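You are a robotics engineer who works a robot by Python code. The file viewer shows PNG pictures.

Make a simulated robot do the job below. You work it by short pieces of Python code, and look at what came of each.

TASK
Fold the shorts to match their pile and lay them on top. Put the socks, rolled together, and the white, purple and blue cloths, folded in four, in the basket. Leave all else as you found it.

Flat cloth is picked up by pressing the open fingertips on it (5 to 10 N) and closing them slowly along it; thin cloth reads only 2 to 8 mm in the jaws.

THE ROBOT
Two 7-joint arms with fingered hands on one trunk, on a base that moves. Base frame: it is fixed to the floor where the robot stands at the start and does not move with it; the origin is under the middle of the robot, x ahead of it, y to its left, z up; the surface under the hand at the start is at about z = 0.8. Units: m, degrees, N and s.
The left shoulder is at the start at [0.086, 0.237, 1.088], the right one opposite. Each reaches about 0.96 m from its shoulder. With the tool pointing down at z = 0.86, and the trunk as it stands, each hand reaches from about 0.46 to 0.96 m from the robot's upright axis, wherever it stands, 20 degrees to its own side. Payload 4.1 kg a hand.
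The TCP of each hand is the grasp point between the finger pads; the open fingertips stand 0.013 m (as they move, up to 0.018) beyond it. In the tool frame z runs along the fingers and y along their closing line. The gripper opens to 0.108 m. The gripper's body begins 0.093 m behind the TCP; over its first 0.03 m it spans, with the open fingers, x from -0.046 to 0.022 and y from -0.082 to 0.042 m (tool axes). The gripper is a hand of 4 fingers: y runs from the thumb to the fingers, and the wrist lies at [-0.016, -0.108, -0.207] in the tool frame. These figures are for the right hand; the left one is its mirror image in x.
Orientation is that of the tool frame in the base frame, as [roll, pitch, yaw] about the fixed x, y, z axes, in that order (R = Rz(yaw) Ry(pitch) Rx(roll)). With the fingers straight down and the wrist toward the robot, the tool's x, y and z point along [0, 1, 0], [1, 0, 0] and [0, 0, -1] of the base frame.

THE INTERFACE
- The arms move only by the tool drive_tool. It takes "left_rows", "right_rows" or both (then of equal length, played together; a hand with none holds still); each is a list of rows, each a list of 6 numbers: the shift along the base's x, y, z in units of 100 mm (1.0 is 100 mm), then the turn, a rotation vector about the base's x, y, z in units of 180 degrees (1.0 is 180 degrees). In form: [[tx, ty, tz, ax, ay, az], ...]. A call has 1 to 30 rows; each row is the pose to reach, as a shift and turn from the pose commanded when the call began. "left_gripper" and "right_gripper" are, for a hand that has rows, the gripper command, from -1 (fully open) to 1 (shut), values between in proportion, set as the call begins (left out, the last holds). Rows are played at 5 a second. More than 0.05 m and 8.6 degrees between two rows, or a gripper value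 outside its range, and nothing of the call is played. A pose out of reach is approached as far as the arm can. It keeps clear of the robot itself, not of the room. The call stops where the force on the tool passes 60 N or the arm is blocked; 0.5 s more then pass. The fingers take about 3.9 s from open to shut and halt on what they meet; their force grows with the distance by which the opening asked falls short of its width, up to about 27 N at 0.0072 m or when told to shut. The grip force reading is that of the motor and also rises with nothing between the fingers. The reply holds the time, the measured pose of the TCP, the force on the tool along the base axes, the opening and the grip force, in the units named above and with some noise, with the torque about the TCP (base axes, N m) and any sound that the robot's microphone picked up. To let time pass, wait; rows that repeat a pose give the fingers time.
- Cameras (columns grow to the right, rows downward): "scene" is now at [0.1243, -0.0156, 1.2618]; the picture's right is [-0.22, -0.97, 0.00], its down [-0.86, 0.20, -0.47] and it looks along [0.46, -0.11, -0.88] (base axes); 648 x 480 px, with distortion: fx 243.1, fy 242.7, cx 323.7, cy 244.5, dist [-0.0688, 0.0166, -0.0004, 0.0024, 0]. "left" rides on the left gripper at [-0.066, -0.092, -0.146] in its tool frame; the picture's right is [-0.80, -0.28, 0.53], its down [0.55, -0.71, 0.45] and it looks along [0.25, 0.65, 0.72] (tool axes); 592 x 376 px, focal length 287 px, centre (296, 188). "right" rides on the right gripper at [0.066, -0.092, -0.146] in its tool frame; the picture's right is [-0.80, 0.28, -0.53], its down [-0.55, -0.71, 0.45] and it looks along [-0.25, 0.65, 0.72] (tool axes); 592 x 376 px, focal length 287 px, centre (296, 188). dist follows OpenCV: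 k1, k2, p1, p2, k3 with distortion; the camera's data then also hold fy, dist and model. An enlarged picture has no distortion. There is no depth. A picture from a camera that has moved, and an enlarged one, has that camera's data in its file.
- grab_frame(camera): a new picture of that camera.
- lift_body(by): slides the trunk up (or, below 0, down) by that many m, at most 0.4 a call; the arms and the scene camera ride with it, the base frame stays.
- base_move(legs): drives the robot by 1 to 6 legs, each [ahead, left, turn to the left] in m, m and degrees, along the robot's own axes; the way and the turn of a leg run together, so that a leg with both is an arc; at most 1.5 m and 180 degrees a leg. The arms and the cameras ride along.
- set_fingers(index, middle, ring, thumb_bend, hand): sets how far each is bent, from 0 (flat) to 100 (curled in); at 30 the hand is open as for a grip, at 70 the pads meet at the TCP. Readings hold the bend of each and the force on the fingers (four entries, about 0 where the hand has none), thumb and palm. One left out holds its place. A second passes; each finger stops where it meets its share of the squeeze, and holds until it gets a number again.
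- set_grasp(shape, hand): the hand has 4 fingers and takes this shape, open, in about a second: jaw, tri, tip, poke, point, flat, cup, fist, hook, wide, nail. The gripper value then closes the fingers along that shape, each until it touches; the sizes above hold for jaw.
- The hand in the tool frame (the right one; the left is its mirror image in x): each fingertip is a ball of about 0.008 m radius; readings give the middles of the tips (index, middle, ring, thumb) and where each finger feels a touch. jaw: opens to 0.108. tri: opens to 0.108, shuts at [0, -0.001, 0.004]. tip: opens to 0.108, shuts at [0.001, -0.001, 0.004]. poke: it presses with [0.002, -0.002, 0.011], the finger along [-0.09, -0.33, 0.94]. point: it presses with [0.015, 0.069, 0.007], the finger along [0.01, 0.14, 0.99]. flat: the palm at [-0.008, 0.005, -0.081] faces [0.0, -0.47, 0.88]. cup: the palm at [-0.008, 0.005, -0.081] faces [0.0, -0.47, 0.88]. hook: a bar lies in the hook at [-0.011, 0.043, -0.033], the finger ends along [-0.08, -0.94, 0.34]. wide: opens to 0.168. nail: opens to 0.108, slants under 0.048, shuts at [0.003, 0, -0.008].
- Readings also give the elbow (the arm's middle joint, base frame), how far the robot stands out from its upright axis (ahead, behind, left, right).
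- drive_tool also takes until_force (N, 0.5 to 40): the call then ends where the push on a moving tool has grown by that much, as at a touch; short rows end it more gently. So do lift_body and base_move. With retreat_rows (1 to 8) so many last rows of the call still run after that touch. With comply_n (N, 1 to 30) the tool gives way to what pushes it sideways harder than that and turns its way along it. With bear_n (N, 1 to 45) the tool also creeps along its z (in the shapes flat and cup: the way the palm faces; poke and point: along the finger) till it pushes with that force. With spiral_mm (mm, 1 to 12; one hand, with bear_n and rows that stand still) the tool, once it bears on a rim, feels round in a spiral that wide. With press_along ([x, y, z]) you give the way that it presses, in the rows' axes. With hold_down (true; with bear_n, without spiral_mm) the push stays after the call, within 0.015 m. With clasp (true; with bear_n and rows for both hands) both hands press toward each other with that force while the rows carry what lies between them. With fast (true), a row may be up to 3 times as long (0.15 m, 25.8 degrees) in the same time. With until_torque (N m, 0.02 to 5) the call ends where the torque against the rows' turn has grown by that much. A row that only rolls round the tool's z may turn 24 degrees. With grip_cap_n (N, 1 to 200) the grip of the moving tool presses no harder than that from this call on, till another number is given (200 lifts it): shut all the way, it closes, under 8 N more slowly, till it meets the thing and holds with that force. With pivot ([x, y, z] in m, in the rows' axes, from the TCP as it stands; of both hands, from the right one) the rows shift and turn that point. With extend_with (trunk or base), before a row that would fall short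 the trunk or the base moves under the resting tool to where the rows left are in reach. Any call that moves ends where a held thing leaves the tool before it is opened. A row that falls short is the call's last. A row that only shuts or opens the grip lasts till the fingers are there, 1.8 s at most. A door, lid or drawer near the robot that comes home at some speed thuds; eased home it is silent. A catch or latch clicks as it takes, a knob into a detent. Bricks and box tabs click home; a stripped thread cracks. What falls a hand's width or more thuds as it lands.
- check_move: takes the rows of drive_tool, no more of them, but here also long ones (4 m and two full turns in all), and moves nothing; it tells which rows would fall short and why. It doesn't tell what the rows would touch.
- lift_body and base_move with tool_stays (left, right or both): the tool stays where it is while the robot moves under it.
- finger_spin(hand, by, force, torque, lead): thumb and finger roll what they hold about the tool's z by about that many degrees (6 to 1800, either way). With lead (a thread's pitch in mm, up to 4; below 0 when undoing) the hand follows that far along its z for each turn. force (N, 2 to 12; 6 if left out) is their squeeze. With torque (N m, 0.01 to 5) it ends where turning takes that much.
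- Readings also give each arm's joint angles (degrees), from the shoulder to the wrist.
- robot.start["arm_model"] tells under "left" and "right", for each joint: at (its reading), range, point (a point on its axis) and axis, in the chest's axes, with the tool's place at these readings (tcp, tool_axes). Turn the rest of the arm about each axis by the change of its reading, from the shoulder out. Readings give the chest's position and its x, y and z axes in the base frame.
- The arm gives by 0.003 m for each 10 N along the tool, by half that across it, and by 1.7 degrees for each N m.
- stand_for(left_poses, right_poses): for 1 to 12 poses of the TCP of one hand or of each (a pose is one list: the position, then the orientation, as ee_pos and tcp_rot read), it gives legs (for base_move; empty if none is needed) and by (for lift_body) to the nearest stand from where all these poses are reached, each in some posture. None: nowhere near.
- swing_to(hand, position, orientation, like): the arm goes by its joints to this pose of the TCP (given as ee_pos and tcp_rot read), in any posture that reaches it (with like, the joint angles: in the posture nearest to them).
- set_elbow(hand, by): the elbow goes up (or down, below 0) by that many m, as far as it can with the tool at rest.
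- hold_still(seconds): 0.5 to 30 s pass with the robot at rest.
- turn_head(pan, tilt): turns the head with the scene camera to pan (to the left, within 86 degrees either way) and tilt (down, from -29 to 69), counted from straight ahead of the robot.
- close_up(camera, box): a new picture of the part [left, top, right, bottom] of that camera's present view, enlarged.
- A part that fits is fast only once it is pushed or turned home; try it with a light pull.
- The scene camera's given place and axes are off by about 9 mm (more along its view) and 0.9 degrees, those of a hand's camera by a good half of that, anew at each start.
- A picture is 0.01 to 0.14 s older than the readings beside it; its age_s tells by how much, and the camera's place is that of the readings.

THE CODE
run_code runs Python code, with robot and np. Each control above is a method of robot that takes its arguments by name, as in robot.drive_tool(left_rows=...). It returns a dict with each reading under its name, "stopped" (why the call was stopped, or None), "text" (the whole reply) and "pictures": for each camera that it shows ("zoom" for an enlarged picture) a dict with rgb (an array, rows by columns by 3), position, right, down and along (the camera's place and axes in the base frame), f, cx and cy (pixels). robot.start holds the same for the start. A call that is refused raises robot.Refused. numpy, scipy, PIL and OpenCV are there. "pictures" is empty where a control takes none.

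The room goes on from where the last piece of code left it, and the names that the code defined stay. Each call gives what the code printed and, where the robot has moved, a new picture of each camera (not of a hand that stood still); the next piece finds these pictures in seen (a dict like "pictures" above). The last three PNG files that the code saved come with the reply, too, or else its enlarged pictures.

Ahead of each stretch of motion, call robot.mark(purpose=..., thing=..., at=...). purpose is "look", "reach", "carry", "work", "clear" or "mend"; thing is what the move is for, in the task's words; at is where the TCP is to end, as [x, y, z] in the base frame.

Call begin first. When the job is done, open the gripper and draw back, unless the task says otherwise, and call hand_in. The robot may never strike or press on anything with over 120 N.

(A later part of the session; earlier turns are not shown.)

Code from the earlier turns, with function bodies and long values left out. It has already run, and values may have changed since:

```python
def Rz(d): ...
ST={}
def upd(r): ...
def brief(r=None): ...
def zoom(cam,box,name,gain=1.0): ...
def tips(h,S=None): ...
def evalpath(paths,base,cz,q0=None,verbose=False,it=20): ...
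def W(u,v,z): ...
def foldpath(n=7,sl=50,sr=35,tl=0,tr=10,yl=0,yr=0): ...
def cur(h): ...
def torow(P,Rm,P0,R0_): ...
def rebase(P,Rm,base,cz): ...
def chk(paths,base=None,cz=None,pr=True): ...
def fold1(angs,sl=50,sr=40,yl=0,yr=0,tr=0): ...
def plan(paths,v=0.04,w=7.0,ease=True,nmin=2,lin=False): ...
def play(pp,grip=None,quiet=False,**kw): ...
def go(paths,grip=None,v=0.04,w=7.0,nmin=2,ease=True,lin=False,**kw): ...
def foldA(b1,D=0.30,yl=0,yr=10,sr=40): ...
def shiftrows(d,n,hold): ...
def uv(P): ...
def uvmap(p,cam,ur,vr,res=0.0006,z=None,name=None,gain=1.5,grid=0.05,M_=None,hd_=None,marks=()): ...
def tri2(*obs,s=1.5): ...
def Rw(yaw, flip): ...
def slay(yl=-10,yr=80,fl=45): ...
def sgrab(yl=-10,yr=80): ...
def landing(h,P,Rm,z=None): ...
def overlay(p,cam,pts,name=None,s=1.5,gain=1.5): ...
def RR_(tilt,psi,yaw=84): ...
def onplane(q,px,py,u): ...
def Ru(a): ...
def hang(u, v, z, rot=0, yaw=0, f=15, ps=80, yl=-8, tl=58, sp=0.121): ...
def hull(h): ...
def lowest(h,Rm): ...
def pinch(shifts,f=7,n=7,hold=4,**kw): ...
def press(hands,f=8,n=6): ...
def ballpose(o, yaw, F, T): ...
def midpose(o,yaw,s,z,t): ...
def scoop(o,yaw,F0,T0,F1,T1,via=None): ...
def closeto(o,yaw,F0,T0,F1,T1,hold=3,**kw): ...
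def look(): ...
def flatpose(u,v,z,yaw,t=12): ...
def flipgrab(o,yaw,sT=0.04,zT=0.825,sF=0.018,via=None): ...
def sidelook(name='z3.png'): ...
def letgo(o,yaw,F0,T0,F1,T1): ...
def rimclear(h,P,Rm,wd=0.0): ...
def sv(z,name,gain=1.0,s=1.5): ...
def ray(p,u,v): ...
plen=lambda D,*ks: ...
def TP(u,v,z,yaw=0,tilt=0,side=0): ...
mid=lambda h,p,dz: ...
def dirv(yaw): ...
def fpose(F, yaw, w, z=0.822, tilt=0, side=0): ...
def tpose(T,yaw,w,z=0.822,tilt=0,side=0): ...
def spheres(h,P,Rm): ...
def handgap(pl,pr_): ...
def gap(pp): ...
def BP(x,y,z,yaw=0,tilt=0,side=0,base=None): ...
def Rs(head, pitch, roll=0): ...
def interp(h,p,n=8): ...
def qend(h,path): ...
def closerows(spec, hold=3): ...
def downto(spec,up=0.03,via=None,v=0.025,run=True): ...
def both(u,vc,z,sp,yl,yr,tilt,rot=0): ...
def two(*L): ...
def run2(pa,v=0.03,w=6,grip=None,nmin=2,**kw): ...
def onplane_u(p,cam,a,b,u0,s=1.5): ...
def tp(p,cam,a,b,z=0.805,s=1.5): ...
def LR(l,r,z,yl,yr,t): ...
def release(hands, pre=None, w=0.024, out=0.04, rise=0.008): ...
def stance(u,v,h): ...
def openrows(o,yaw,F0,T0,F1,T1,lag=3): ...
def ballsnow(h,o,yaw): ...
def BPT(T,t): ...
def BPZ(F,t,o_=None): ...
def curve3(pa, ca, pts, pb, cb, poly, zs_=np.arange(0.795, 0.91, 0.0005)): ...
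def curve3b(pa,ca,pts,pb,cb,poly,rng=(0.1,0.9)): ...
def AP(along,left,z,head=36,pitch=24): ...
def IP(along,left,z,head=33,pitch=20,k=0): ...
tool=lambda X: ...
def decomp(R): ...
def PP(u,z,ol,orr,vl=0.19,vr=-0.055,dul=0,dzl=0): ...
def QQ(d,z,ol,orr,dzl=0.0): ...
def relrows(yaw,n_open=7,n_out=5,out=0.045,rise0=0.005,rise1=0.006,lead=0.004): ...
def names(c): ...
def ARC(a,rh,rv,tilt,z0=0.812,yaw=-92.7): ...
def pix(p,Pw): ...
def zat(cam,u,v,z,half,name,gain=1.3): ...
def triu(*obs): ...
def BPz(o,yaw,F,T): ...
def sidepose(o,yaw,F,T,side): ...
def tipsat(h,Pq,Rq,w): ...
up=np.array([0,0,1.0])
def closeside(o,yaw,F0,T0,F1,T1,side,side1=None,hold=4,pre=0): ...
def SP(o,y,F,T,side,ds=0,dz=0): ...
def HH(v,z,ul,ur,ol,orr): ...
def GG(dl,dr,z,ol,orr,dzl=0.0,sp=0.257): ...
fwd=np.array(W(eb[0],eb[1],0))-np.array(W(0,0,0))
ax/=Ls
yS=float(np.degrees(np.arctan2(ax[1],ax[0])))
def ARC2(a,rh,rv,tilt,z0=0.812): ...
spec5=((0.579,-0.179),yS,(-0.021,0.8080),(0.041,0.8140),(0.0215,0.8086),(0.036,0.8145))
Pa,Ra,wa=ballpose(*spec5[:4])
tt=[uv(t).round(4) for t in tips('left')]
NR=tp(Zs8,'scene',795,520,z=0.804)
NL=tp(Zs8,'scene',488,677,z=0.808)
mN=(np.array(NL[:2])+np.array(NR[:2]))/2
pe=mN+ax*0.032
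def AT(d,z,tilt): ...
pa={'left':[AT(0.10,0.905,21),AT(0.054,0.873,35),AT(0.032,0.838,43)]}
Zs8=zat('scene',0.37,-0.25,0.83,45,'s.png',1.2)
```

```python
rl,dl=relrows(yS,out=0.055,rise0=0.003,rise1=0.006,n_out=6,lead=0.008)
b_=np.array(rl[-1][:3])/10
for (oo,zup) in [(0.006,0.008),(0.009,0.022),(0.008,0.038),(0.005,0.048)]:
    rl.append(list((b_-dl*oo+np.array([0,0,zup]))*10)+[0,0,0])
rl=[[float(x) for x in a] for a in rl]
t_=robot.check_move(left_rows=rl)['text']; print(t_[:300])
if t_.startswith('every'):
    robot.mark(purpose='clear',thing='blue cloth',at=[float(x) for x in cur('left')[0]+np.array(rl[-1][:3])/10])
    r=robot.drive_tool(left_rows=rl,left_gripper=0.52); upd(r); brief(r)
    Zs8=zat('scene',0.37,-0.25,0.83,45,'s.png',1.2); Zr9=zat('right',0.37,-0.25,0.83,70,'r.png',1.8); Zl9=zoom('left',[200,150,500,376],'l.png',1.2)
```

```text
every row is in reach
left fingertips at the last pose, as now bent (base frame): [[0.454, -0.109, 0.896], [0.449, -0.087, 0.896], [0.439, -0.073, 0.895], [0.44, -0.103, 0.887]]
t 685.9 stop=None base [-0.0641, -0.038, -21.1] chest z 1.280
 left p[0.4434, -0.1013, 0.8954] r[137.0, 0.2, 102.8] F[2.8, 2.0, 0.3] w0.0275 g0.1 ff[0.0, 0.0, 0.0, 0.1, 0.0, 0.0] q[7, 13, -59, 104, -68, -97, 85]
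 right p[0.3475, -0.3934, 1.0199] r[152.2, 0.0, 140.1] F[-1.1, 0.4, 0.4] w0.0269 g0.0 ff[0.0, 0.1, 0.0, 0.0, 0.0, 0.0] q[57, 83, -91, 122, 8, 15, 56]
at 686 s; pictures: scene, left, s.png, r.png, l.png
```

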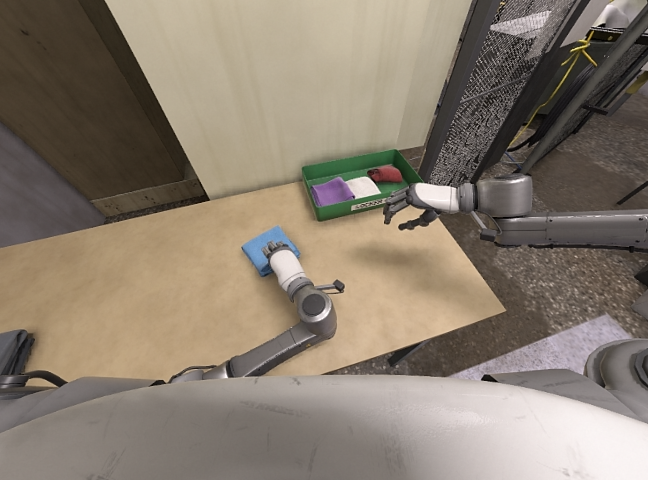

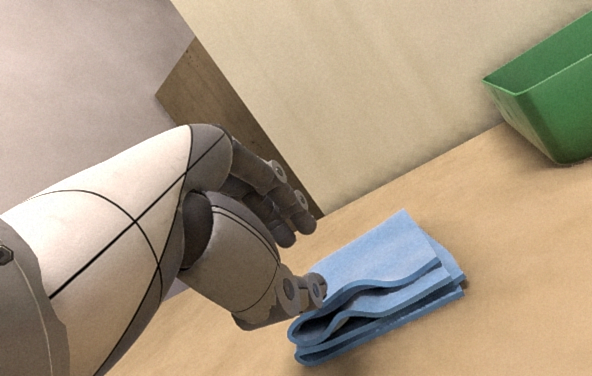

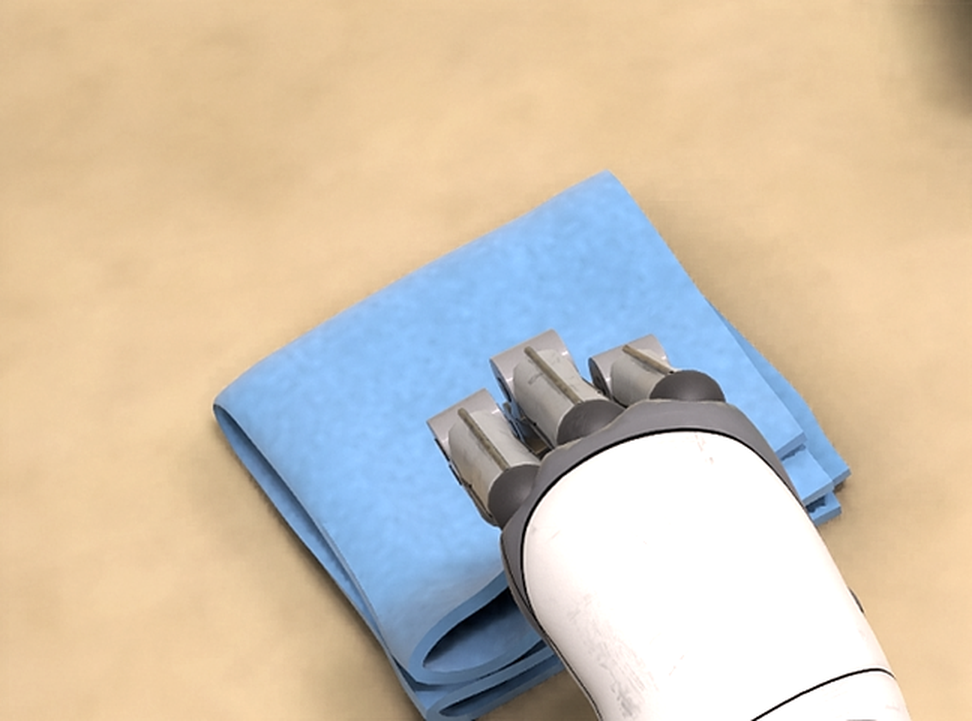

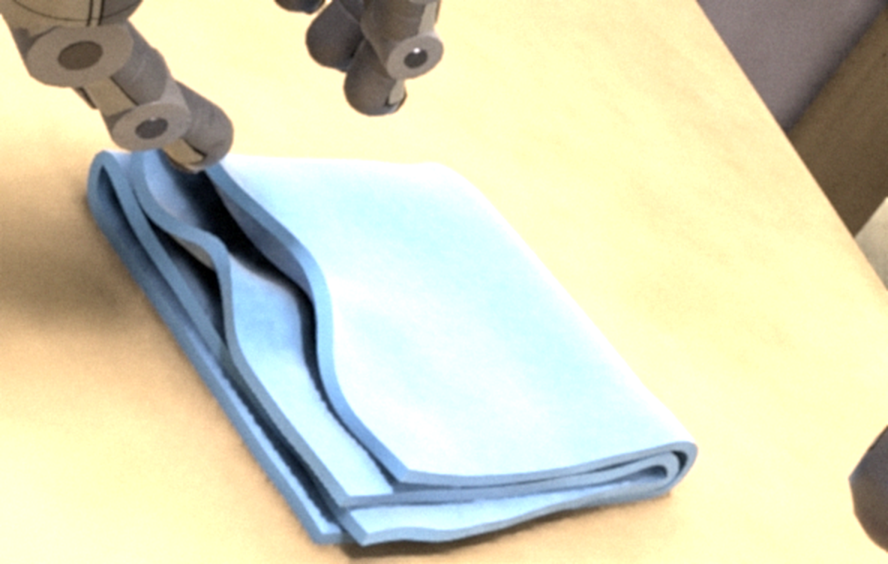

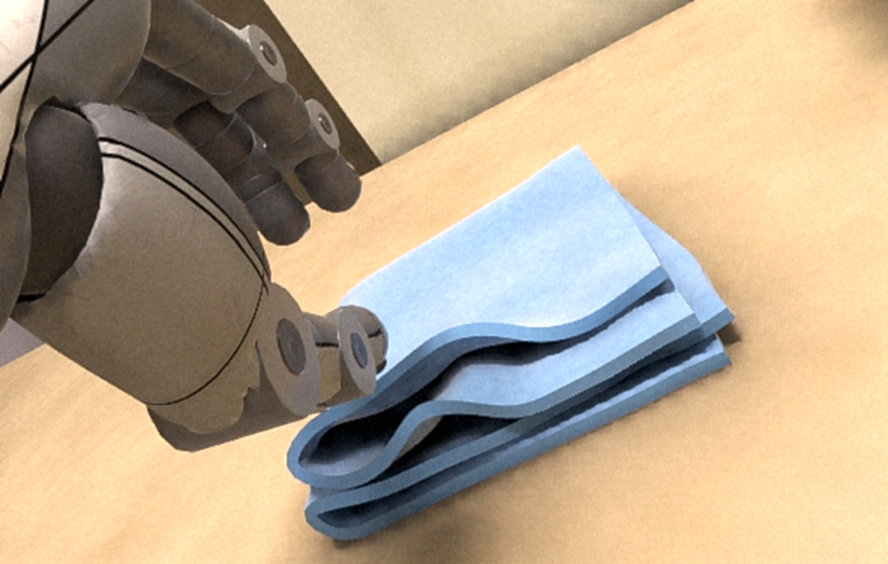

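```python
print('fold right',triu((Zs8,'scene',608,172),(Zr9,'right',690,441),(Zl9,'left',578,147)), tp(Zr9,'right',697,452,z=0.811))
print([tp(Zs8,'scene',a,b,z=0.815) for a,b in [(608,172),(500,222),(400,275),(280,348),(222,395)]], tp(Zs8,'scene',213,410,z=0.812))
print('open corner top',triu((Zr9,'right',405,474),(Zl9,'left',660,268)))
Zb=zat('scene',0.54,-0.62,0.83,62,'b.png',1.1)
Zb2=zoom('right',[320,290,440,376],'b2.png',1.8)
```

```text
fold right (array([ 0.4547, -0.294 ,  0.8255]), np.float64(2.5)) [ 0.4729 -0.2819]
[array([ 0.4645, -0.2933]), array([ 0.4537, -0.2548]), array([ 0.4411, -0.2198]), array([ 0.4227, -0.1786]), array([ 0.4094, -0.1589])] [ 0.4067 -0.1549]
open corner top (array([ 0.3335, -0.3332,  0.8247]), np.float64(3.5))
at 686 s; pictures: b.png, b2.png
```

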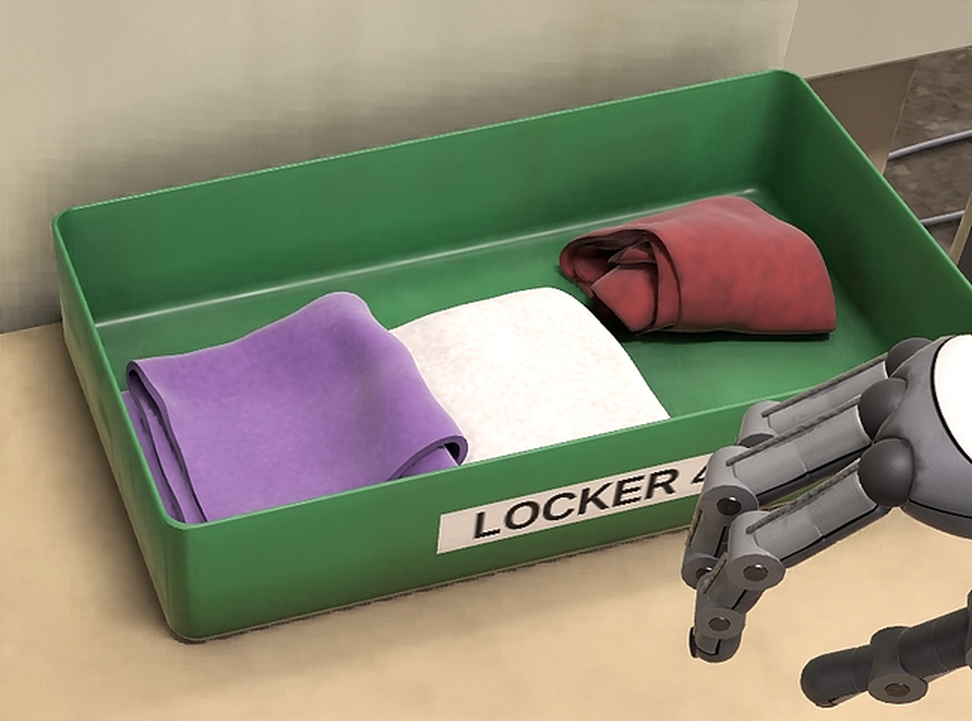

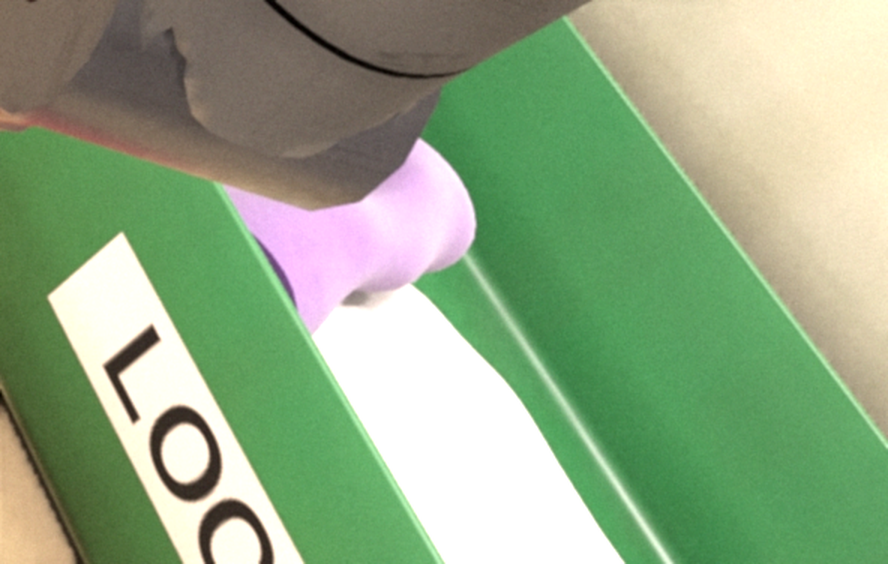

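```python
print('purple far fold',triu((Zb,'scene',350,300),(Zb2,'right',462,190)))
yP=21
spec6=((0.438,-0.2245),yP,(-0.020,0.8078),(0.044,0.8205),(0.0255,0.8088),(0.040,0.8170))
Pa,Ra,wa=ballpose(*spec6[:4])
pa={'left':[TP(0.33,-0.262,0.905,19,24,0),TP(0.405,-0.237,0.885,20,0,0),(Pa+up*0.026,Ra),(Pa,Ra)]}
robot.mark(purpose='reach',thing='blue cloth',at=[float(x) for x in Pa])
r=run2(pa,v=0.024,w=6,grip={'left':wa})
print(ballsnow('left',spec6[0],yP))
Zr9=zat('right',0.41,-0.24,0.83,60,'r.png',1.8); Zl9=zoom('left',[200,150,500,376],'l.png',1.2)
```

```text
purple far fold (array([ 0.6067, -0.5755,  0.8486]), np.float64(1.5))
every row is in reach gap 0.161 (np.float64(0.0), 9, 17)
t 688.7 stop=None base [-0.0641, -0.038, -21.1] chest z 1.280
 left p[0.606, -0.0649, 0.8197] r[-168.7, 0.1, 104.9] F[1.0, 2.3, 3.0] w0.0486 g0.1 ff[2.5, 0.0, 0.1, 0.0, 0.0, 0.0] q[24, 12, -22, 92, -3, -96, 62]
 right p[0.3468, -0.3932, 1.0203] r[152.2, 0.0, 140.1] F[0.0, 1.1, -0.6] w0.0269 g0.1 ff[0.1, 0.0, 0.0, 0.1, 0.1, 0.0] q[57, 83, -90, 122, 8, 15, 56]
((-0.020479998856888282, 0.80985), (0.043919150394139767, 0.8233))
at 689 s; pictures: scene, left, r.png, l.png
```

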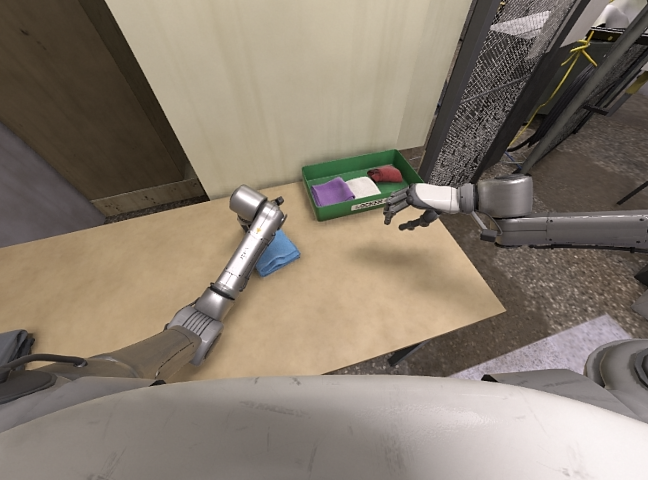

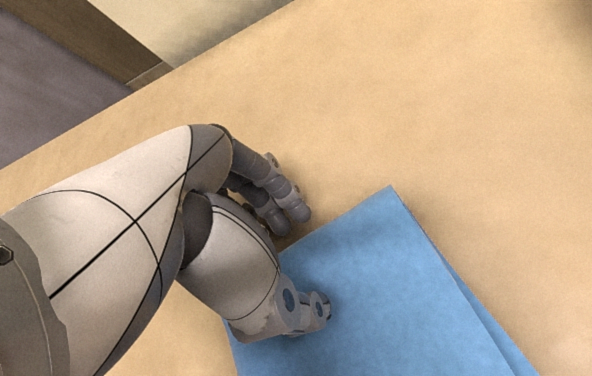

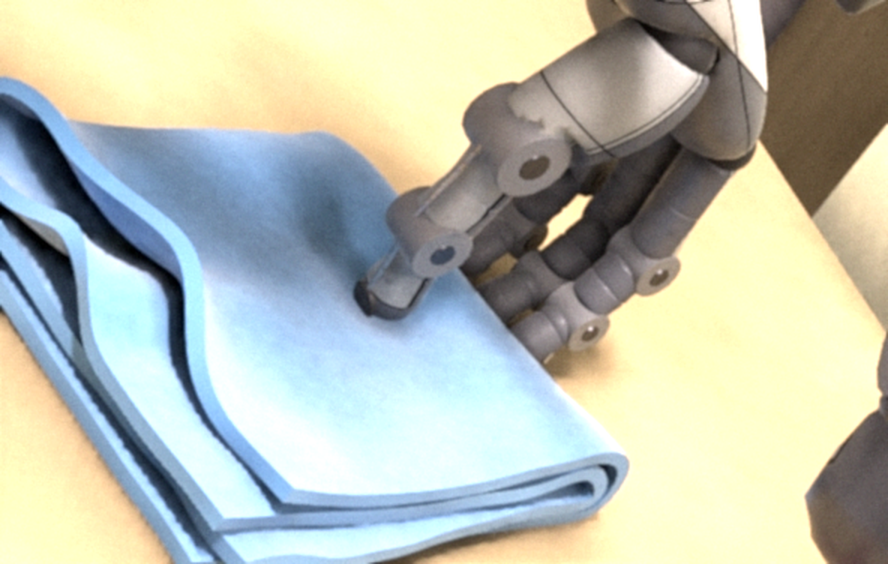

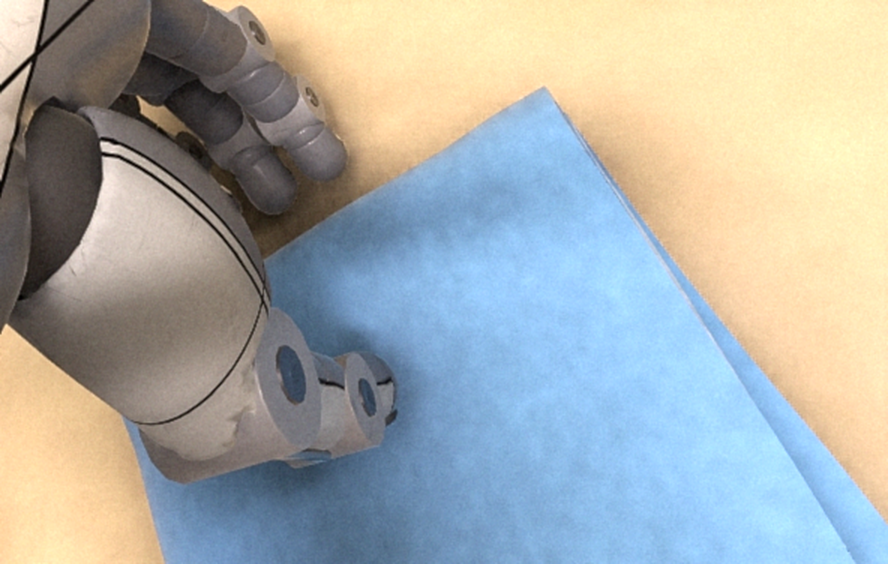

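```python
spec6=((0.438,-0.2245),yP,(-0.020,0.8080),(0.044,0.8172),(0.0255,0.8088),(0.040,0.8168))
play(closerows({'left':spec6},hold=4),grip={'left':0})
tt=[uv(t).round(4) for t in tips('left')]; print(ballsnow('left',spec6[0],yP),np.linalg.norm(tt[0]-tt[3]),np.linalg.norm(tt[1]-tt[3]))
Zr9=zat('right',0.39,-0.24,0.83,65,'r0.png',1.8)
p0=uv(cur('left')[0])[:2]; dP=np.array([np.cos(np.radians(yP)),np.sin(np.radians(yP))])
a=p0-dP*0.007; b=p0-dP*0.028
robot.mark(purpose='carry',thing='blue cloth',at=[float(x) for x in TP(0.545,-0.712,0.86)[0]])
r=run2({'left':[TP(a[0],a[1],0.85,yP,-25,0),TP(b[0],b[1],0.895,yP-3,-17,0)]},v=0.02,w=5)
Zr9=zat('right',0.37,-0.25,0.85,70,'r.png',1.8); Zl9=zoom('left',[200,150,540,376],'l.png',1.2)
```

```text
t 691.8 stop=None base [-0.0642, -0.038, -21.2] chest z 1.280
 left p[0.586, -0.0704, 0.8156] r[-151.5, 0.0, 105.5] F[-1.1, -0.1, 4.0] w0.0048 g26.9 ff[1.3, 0.6, 0.0, 0.0, 0.0, 0.1] q[28, 12, -17, 87, 14, -105, 60]
 right p[0.3468, -0.3935, 1.0203] r[152.2, 0.0, 140.1] F[-1.2, 0.0, 0.4] w0.0269 g0.0 ff[0.1, 0.0, 0.1, 0.0, 0.0, 0.1] q[57, 83, -91, 122, 8, 15, 56]
((0.027508788921785404, 0.8087), (0.04864937024832865, 0.8216)) 0.02487026336812706 0.02730091573555732
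every row is in reach gap 0.247 (np.float64(0.0), 9, 21)
t 693.7 stop=None base [-0.0641, -0.038, -21.1] chest z 1.280
 left p[0.5584, -0.0776, 0.8934] r[-162.6, -0.4, 102.4] F[0.3, 1.1, -2.4] w0.0000 g27.3 ff[0.1, 0.0, 0.0, 0.0, 0.0, 0.0] q[27, 13, -23, 105, 6, -114, 62]
 right p[0.3474, -0.3936, 1.0199] r[152.2, -0.1, 140.1] F[-0.4, 0.7, 2.0] w0.0269 g0.1 ff[0.0, 0.1, 0.0, 0.1, 0.1, 0.1] q[57, 83, -90, 122, 8, 15, 56]
at 694 s; pictures: scene, left, r0.png, r.png, l.png
```

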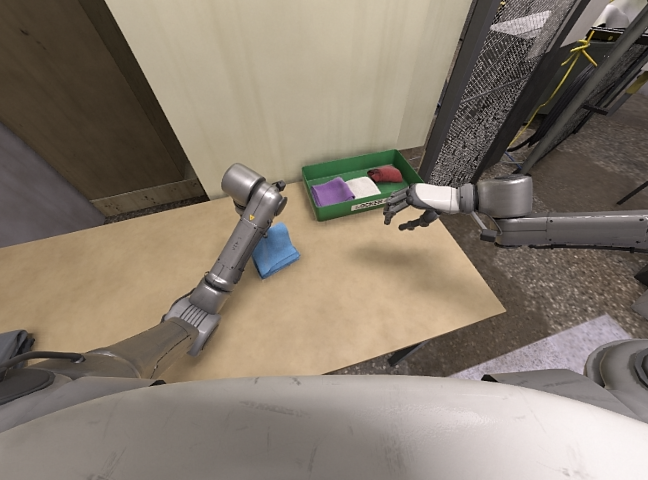

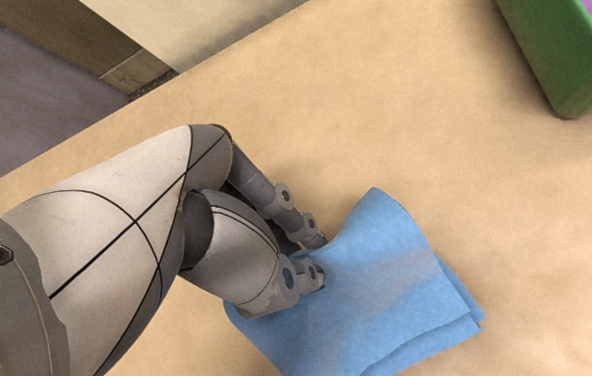

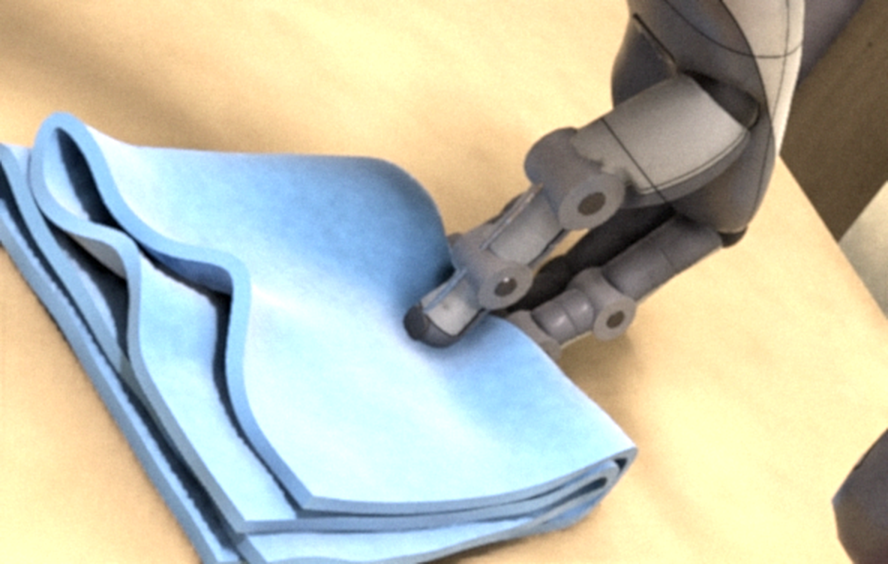

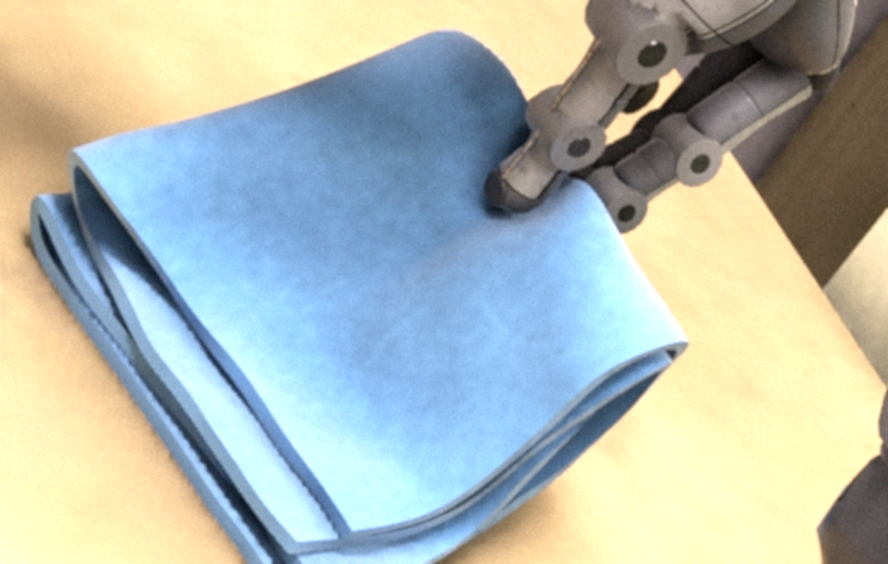

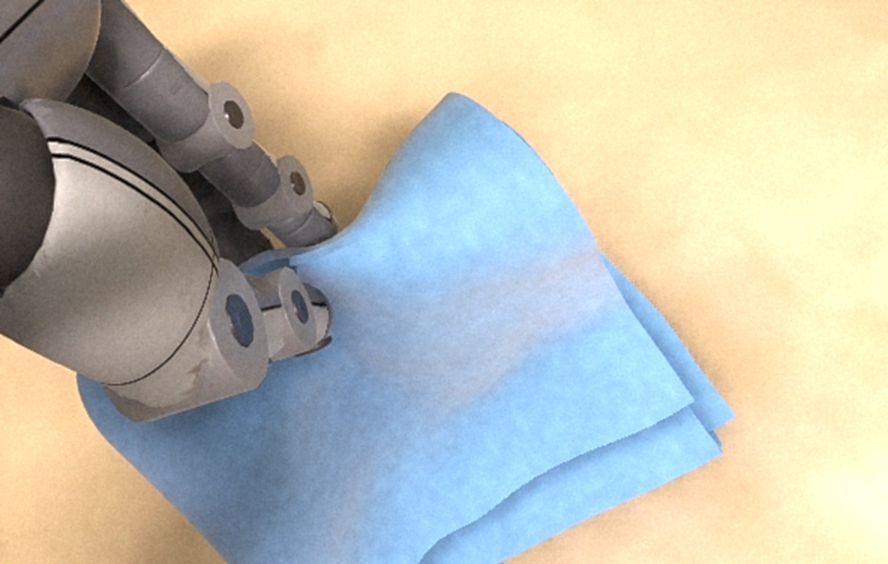

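```python
from PIL import Image
p=robot.grab_frame(camera='scene')['pictures']['scene']
Image.fromarray(p['rgb']).resize((1296,960),Image.LANCZOS).save('s0.png')
p=robot.grab_frame(camera='left')['pictures']['left']
Image.fromarray(p['rgb']).save('l0.png')
p=robot.grab_frame(camera='right')['pictures']['right']
Image.fromarray(p['rgb']).save('r0.png')
```

```text
at 694 s; pictures: s0.png, l0.png, r0.png
```

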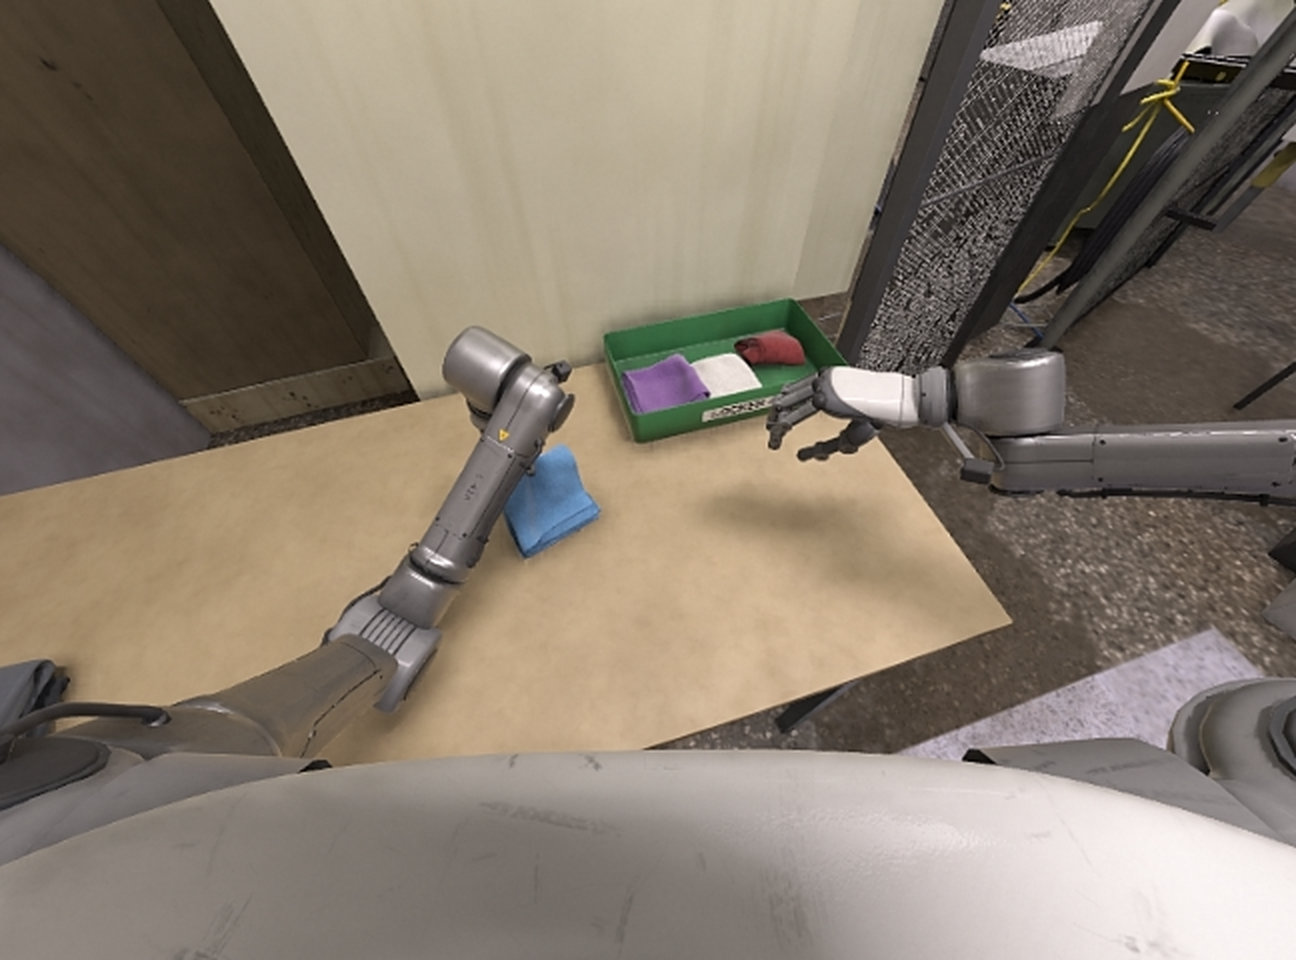

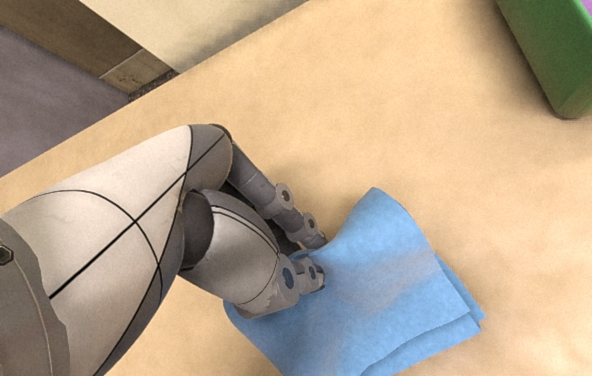

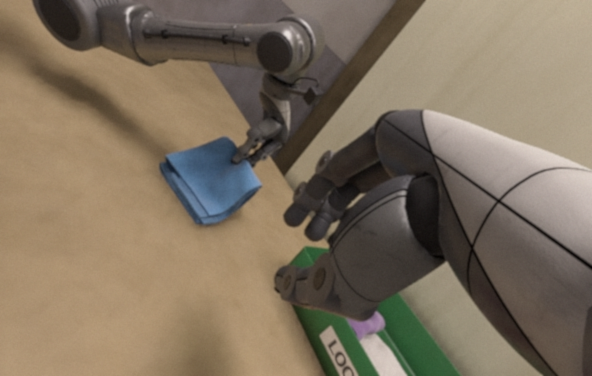

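```python
print(uv(cur('left')[0]),decomp(cur('left')[1]))
cands={
'a':[TP(0.39,-0.24,0.93,16,-13),TP(0.405,-0.225,0.975,4,-9),TP(0.42,-0.2,1.02,-28,-5),TP(0.432,-0.163,1.05,-72,-3)],
}
for k,pa in cands.items():
    pp=plan({'left':pa},v=0.03,w=6,nmin=2)
    print(k,len(pp['left']),chk(pp,pr=False)[:400],gap(pp),evalpath(pp,ST['robot x, y, heading'],ST['chest position'][2]))
```

```text
[ 0.3822 -0.2458  0.8934] (array([ 18.2, -17.4,   0.4]), np.float64(3.550959053305384e-09))
a 18 every row is in reach 0.246 (np.float64(0.0), 9, 19)
at 694 s; pictures: scene
```

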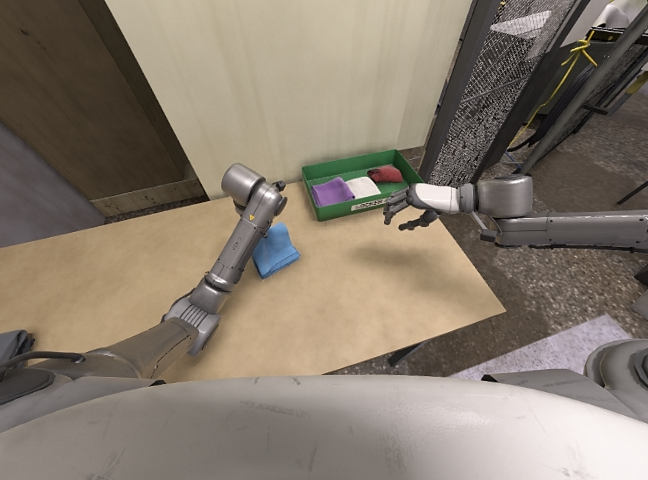

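```python
lay=[TP(0.52,-0.50,1.02,-90,-4),TP(0.545,-0.495,0.975,-90,-6),TP(0.545,-0.55,0.962,-90,-10),TP(0.545,-0.60,0.942,-90,-14),TP(0.545,-0.65,0.91,-90,-18),TP(0.545,-0.69,0.88,-90,-22),TP(0.545,-0.712,0.86,-90,-25)]
def ride(P,S):
    b=ST['robot x, y, heading']; Rb=Rz(S[2]-b[2]); q=Rb@(np.array(P)-[b[0],b[1],0])+[S[0],S[1],0]; return q
for hh in (-29,-33):
    S=stance(-0.2,-0.42,hh)
    print(hh,'left',uv(ride(TP(0.432,-0.163,1.05)[0],S)),'right',uv(ride(cur('right')[0],S)),'r elbow',uv(ride(ST['right_elbow'],S)) if 'right_elbow' in ST else None)
    print(chk({'left':lay},base=S,cz=ST['chest position'][2],pr=False)[:400])
    print(evalpath({'left':lay},S,ST['chest position'][2],q0={'left':[20,40,-20,70,0,-60,0]},verbose=True))
for e in lay: print(rimclear('left',*e))
print([k for k in ST])
```

```text
-29 left [ 0.4792 -0.4761  1.05  ] right [ 0.1587 -0.8288  1.0199] r elbow [-0.2725 -1.052   1.294 ]
left hand would fall short: row 7 (row 7: the arm is stretched; short by 0.021 m and 2.0 degrees; the last pose is in reach with the trunk moved by -0.1 m; with extend_with the robot looks for a place from which the rows are in reach)
0  l e0.000 [ 47  56 -35  98  84 -74 -20] elb z1.17
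1  l e0.000 [ 49  55 -41  90  84 -70 -26] elb z1.17
2  l e0.000 [ 56  49 -49  84  82 -70 -22] elb z1.18
3  l e0.000 [ 62  41 -56  75  80 -69 -21] elb z1.18
4  l e0.000 [ 66  30 -61  60  79 -69 -24] elb z1.18
5  l e0.000 [ 72  16 -63  34  81 -68 -34] elb z1.18
6  l e0.026 [ 74  15 -75  34  89 -64 -30] elb z1.19
(np.float64(0.026), 9, 32)
-33 left [ 0.4736 -0.5233  1.05  ] right [ 0.1293 -0.8528  1.0199] r elbow [-0.3164 -1.0454  1.294 ]
every row is in reach
0  l e0.000 [ 41  61 -31 101  85 -73 -19] elb z1.17
1  l e0.000 [ 43  60 -37  94  85 -69 -25] elb z1.17
2  l e0.000 [ 51  54 -46  88  82 -69 -21] elb z1.18
3  l e0.000 [ 58  47 -53  80  80 -69 -19] elb z1.18
4  l e0.000 [ 63  37 -59  67  79 -69 -20] elb z1.18
5  l e0.000 [ 67  26 -63  48  79 -68 -26] elb z1.18
6  l e0.004 [ 73  14 -71  24  88 -66 -36] elb z1.19
(np.float64(0.004), 9, 22)
(np.float64(1.118), np.float64(0.596), np.float64(-0.55), np.float64(-0.347))
(np.float64(1.02), np.float64(0.621), np.float64(-0.55), np.float64(-0.35))
(np.float64(1.122), np.float64(0.621), np.float64(-0.613), np.float64(-0.42))
(np.float64(1.106), np.float64(0.621), np.float64(-0.67), np.float64(-0.487))
(np.float64(1.077), np.float64(0.621), np.float64(-0.728), np.float64(-0.554))
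(np.float64(1.05), np.float64(0.621), np.float64(-0.775), np.float64(-0.612))
(np.float64(1.031), np.float64(0.621), np.float64(-0.802), np.float64(-0.647))
['stopped', 't', 'left_ee_pos', 'left_tcp_rot', 'left_contact_force', 'left_wrist_torque', 'left_gripper_width', 'left_grasp_force', 'left_shape', 'left_bend', 'left_finger forces', 'left_fingertips', 'left_joint angles', 'left_elbow', 'right_ee_pos', 'right_tcp_rot', 'right_contact_force', 'right_wrist_torque', 'right_gripper_width', 'right_grasp_force', 'right_shape', 'right_bend', 'right_finger forces', 'right_fingertips', 'right_joint angles', 'right_elbow', 'trunk travel left (down, up)', 'robot x, y, heading', 'stands out', 'chest position', 'chest axes', 'head pan, tilt', "left joints allow a turn about the tool's z of", "right joints allow a turn about the tool's z of", 'left_mean force', 'right_mean force', 'left_touch', 'right_touch', 'stops so far', 'stopped in leg 1', 'stopped in row 5 (right hand)', 'stopped in row 4 (left hand)']
at 694 s; pictures: scene
```

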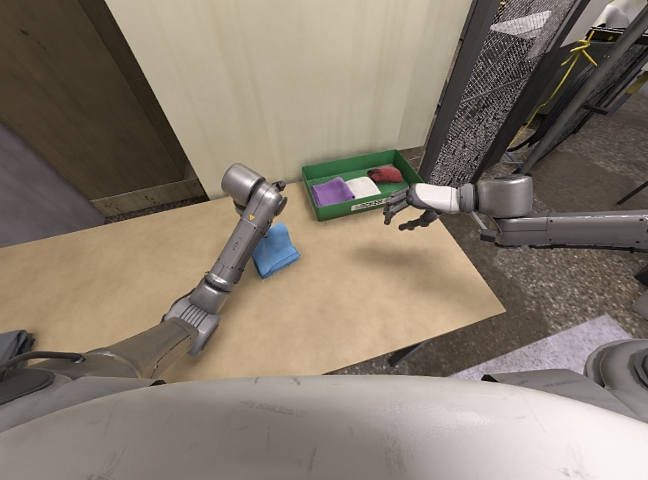

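```python
pz=zat('scene',0.56,-0.64,0.83,70,'z1.png',1.2)
```

```text
at 694 s; pictures: z1.png
```

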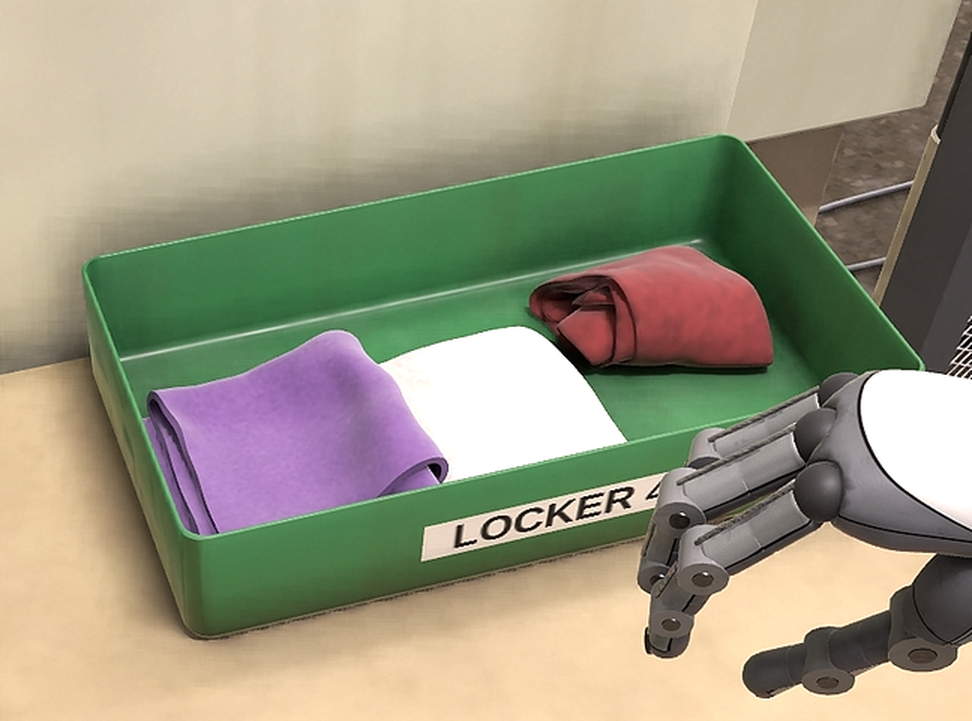

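```python
robot.mark(purpose='carry',thing='blue cloth',at=[float(x) for x in W(0.545,-0.712,0.86)])
r=run2({'left':cands['a']},v=0.03,w=6)
print(uv(cur('left')[0]),decomp(cur('left')[1]),ST['stands out'])
pz=zat('right',0.43,-0.17,0.98,130,'z1.png',1.3)
pz2=zat('scene',0.43,-0.17,0.98,70,'z2.png',1.2)
```

```text
every row is in reach gap 0.246 (np.float64(0.0), 9, 19)
t 698.3 stop=None base [-0.0642, -0.038, -21.1] chest z 1.280
 left p[0.6173, 0.0004, 1.0499] r[-177.3, 0.2, 11.6] F[0.7, 1.7, -0.6] w0.0000 g27.2 ff[0.0, 0.0, 0.0, 0.0, 0.1, 0.1] q[35, 41, -7, 111, 70, -98, -15]
 right p[0.3477, -0.3928, 1.02] r[152.3, 0.0, 140.1] F[0.0, 0.3, 1.3] w0.0269 g0.0 ff[0.1, 0.0, 0.1, 0.0, 0.0, 0.0] q[57, 83, -90, 122, 8, 15, 56]
[ 0.4329 -0.1623  1.0499] (array([-72.6,  -2.7,  -0.2]), np.float64(3.806399745219298e-09)) [0.68, 0.29, 0.55, 0.67]
at 699 s; pictures: scene, left, z1.png, z2.png
```

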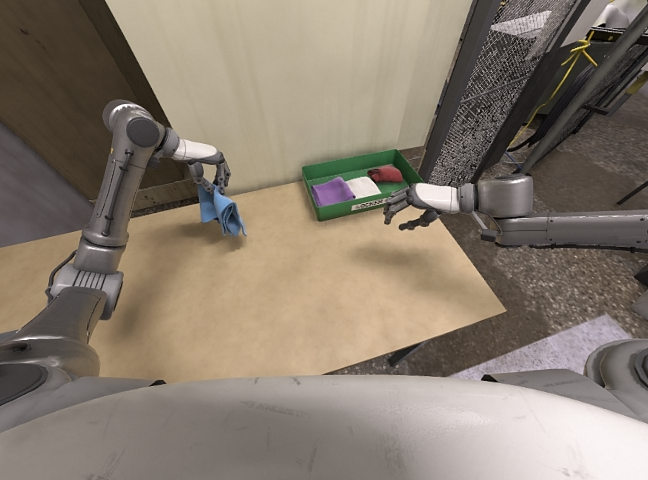

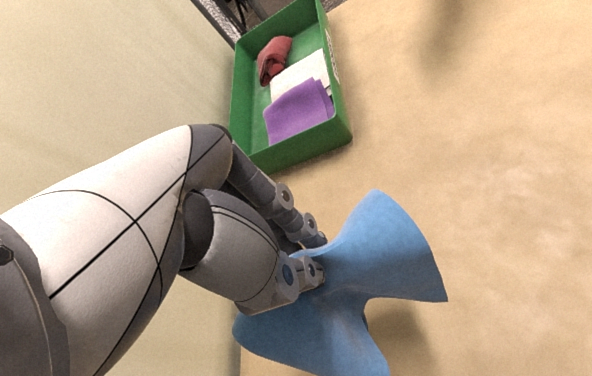

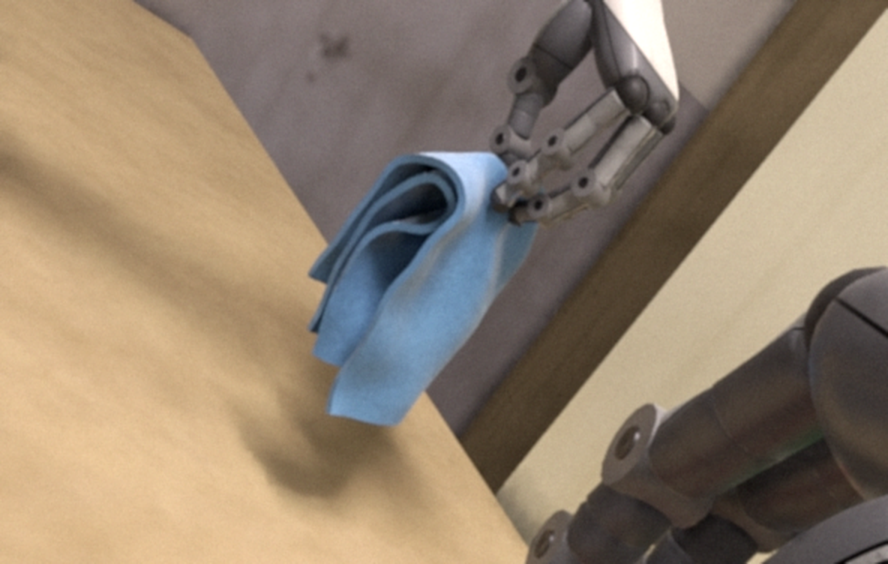

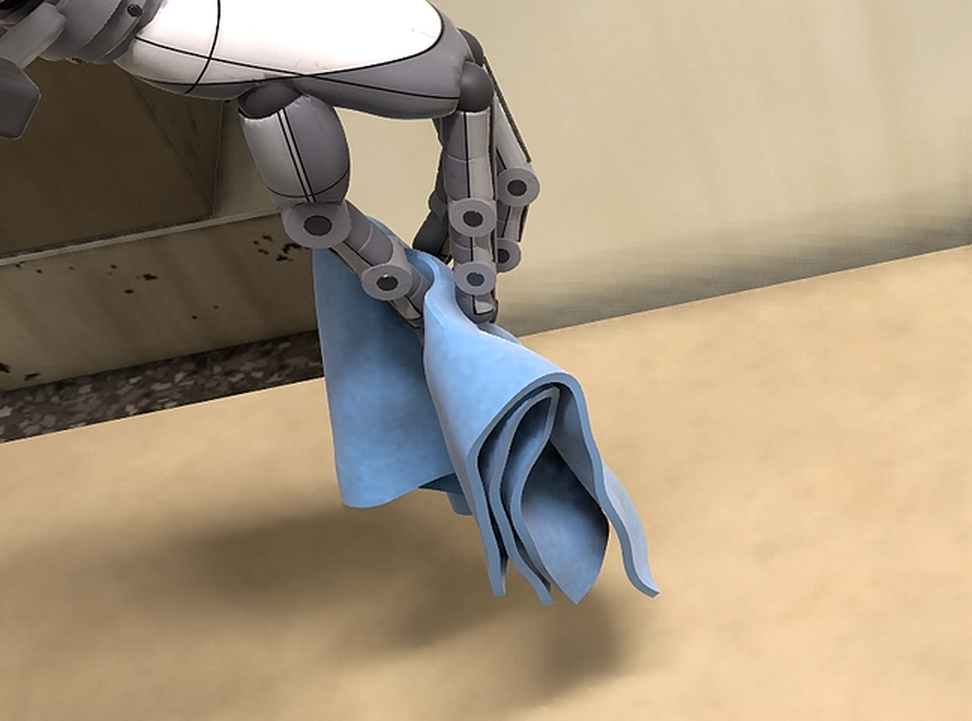

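```python
for a,b in (((333,412),(657,595)),((315,352),(578,602)),((312,328),(548,603)),((310,275),(500,595))):
    print(triu((pz,'zoom',*a),(pz2,'zoom',*b)))
```

```text
Traceback (most recent call last):
  File "code267", line 2, in <module>
    print(triu((pz,'zoom',*a),(pz2,'zoom',*b)))
          ~~~~^^^^^^^^^^^^^^^^^^^^^^^^^^^^^^^^
  File "code218", line 2, in triu
    Pq,e=tri2(*obs); return uv(Pq), e
         ~~~~^^^^^^
  File "code32", line 3, in tri2
    X,e=tri([(cor(p,c),(u+0.5)/s-0.5,(v+0.5)/s-0.5) for p,c,u,v in obs]); return X,np.round(np.abs(e).max(),1)
              ~~~^^^^^
  File "code10", line 19, in cor
    x=CAL[cam] if x is None else x
      ~~~^^^^^
KeyError: 'zoom'
at 699 s; pictures: none, as the robot has not moved
```

```python
for a,b in (((333,412),(657,595)),((315,352),(578,602)),((312,328),(548,603)),((310,275),(500,595))):
    print(triu((pz,'right',*a),(pz2,'scene',*b)))
```

```text
(array([ 0.3973, -0.1947,  0.8815]), np.float64(3.5))
(array([ 0.3852, -0.1625,  0.901 ]), np.float64(1.5))
(array([ 0.3808, -0.1517,  0.9105]), np.float64(1.8))
(array([ 0.3678, -0.1388,  0.9367]), np.float64(1.3))
at 699 s; pictures: none, as the robot has not moved
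```

```python
pl=zoom('scene',[350,300,500,411],'z1.png',1.6)
p=robot.grab_frame(camera='scene')['pictures']['scene']
print('leg foot',tp(p,'scene',392,362,0.0),'table corner',tp(p,'scene',506,312,0.80), 'edge',tp(p,'scene',330,373,0.80))
lay=[TP(0.50,-0.27,1.055,-82,-3),TP(0.54,-0.39,1.047,-90,-4),TP(0.545,-0.45,1.02,-90,-5),TP(0.545,-0.50,0.995,-90,-7),TP(0.545,-0.55,0.972,-90,-10),TP(0.545,-0.60,0.947,-90,-14),TP(0.545,-0.65,0.912,-90,-18),TP(0.545,-0.69,0.88,-90,-22),TP(0.545,-0.712,0.86,-90,-25)]
for hh in (-33,-35):
    S=stance(-0.2,-0.42,hh)
    print(hh,chk({'left':[cur('left')]+lay},base=S,cz=ST['chest position'][2],pr=False)[:400])
    print(evalpath({'left':[cur('left')]+lay},S,ST['chest position'][2],verbose=True))
```

```text
leg foot [ 1.067  -0.1266] table corner [ 0.4963 -0.5277] edge [ 0.4348 -0.0779]
-33 every row is in reach
0  l e0.000 [-26  71  37 119  98 -77 -28] elb z1.18
1  l e0.000 [  4  82   4 110 102 -70 -30] elb z1.23
2  l e0.000 [ 34  73 -23 101  97 -74 -30] elb z1.21
3  l e0.000 [ 42  67 -33  98  91 -71 -26] elb z1.20
4  l e0.000 [ 47  62 -41  94  87 -69 -23] elb z1.19
5  l e0.000 [ 53  55 -48  89  84 -68 -20] elb z1.19
6  l e0.000 [ 59  48 -55  80  81 -69 -18] elb z1.19
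7  l e0.000 [ 63  38 -61  67  80 -68 -20] elb z1.18
8  l e0.000 [ 68  26 -63  48  80 -68 -26] elb z1.18
9  l e0.004 [ 74  14 -71  24  88 -66 -37] elb z1.19
(np.float64(0.004), 9, 22)
-35 every row is in reach
0  l e0.000 [-29  68  41 119  97 -79 -29] elb z1.18
1  l e0.000 [ -3  82  11 110 102 -71 -30] elb z1.23
2  l e0.000 [ 30  75 -19 102  97 -73 -30] elb z1.22
3  l e0.000 [ 38  69 -30  99  92 -71 -26] elb z1.20
4  l e0.000 [ 44  64 -38  96  87 -69 -22] elb z1.19
5  l e0.000 [ 51  58 -46  91  83 -68 -19] elb z1.19
6  l e0.000 [ 57  50 -54  82  81 -69 -18] elb z1.19
7  l e0.000 [ 62  41 -59  70  79 -68 -19] elb z1.18
8  l e0.000 [ 66  30 -63  53  79 -68 -23] elb z1.17
9  l e0.000 [ 69  19 -64  34  80 -68 -31] elb z1.18
(np.float64(0.0), 9, 25)
at 699 s; pictures: scene, z1.png
```

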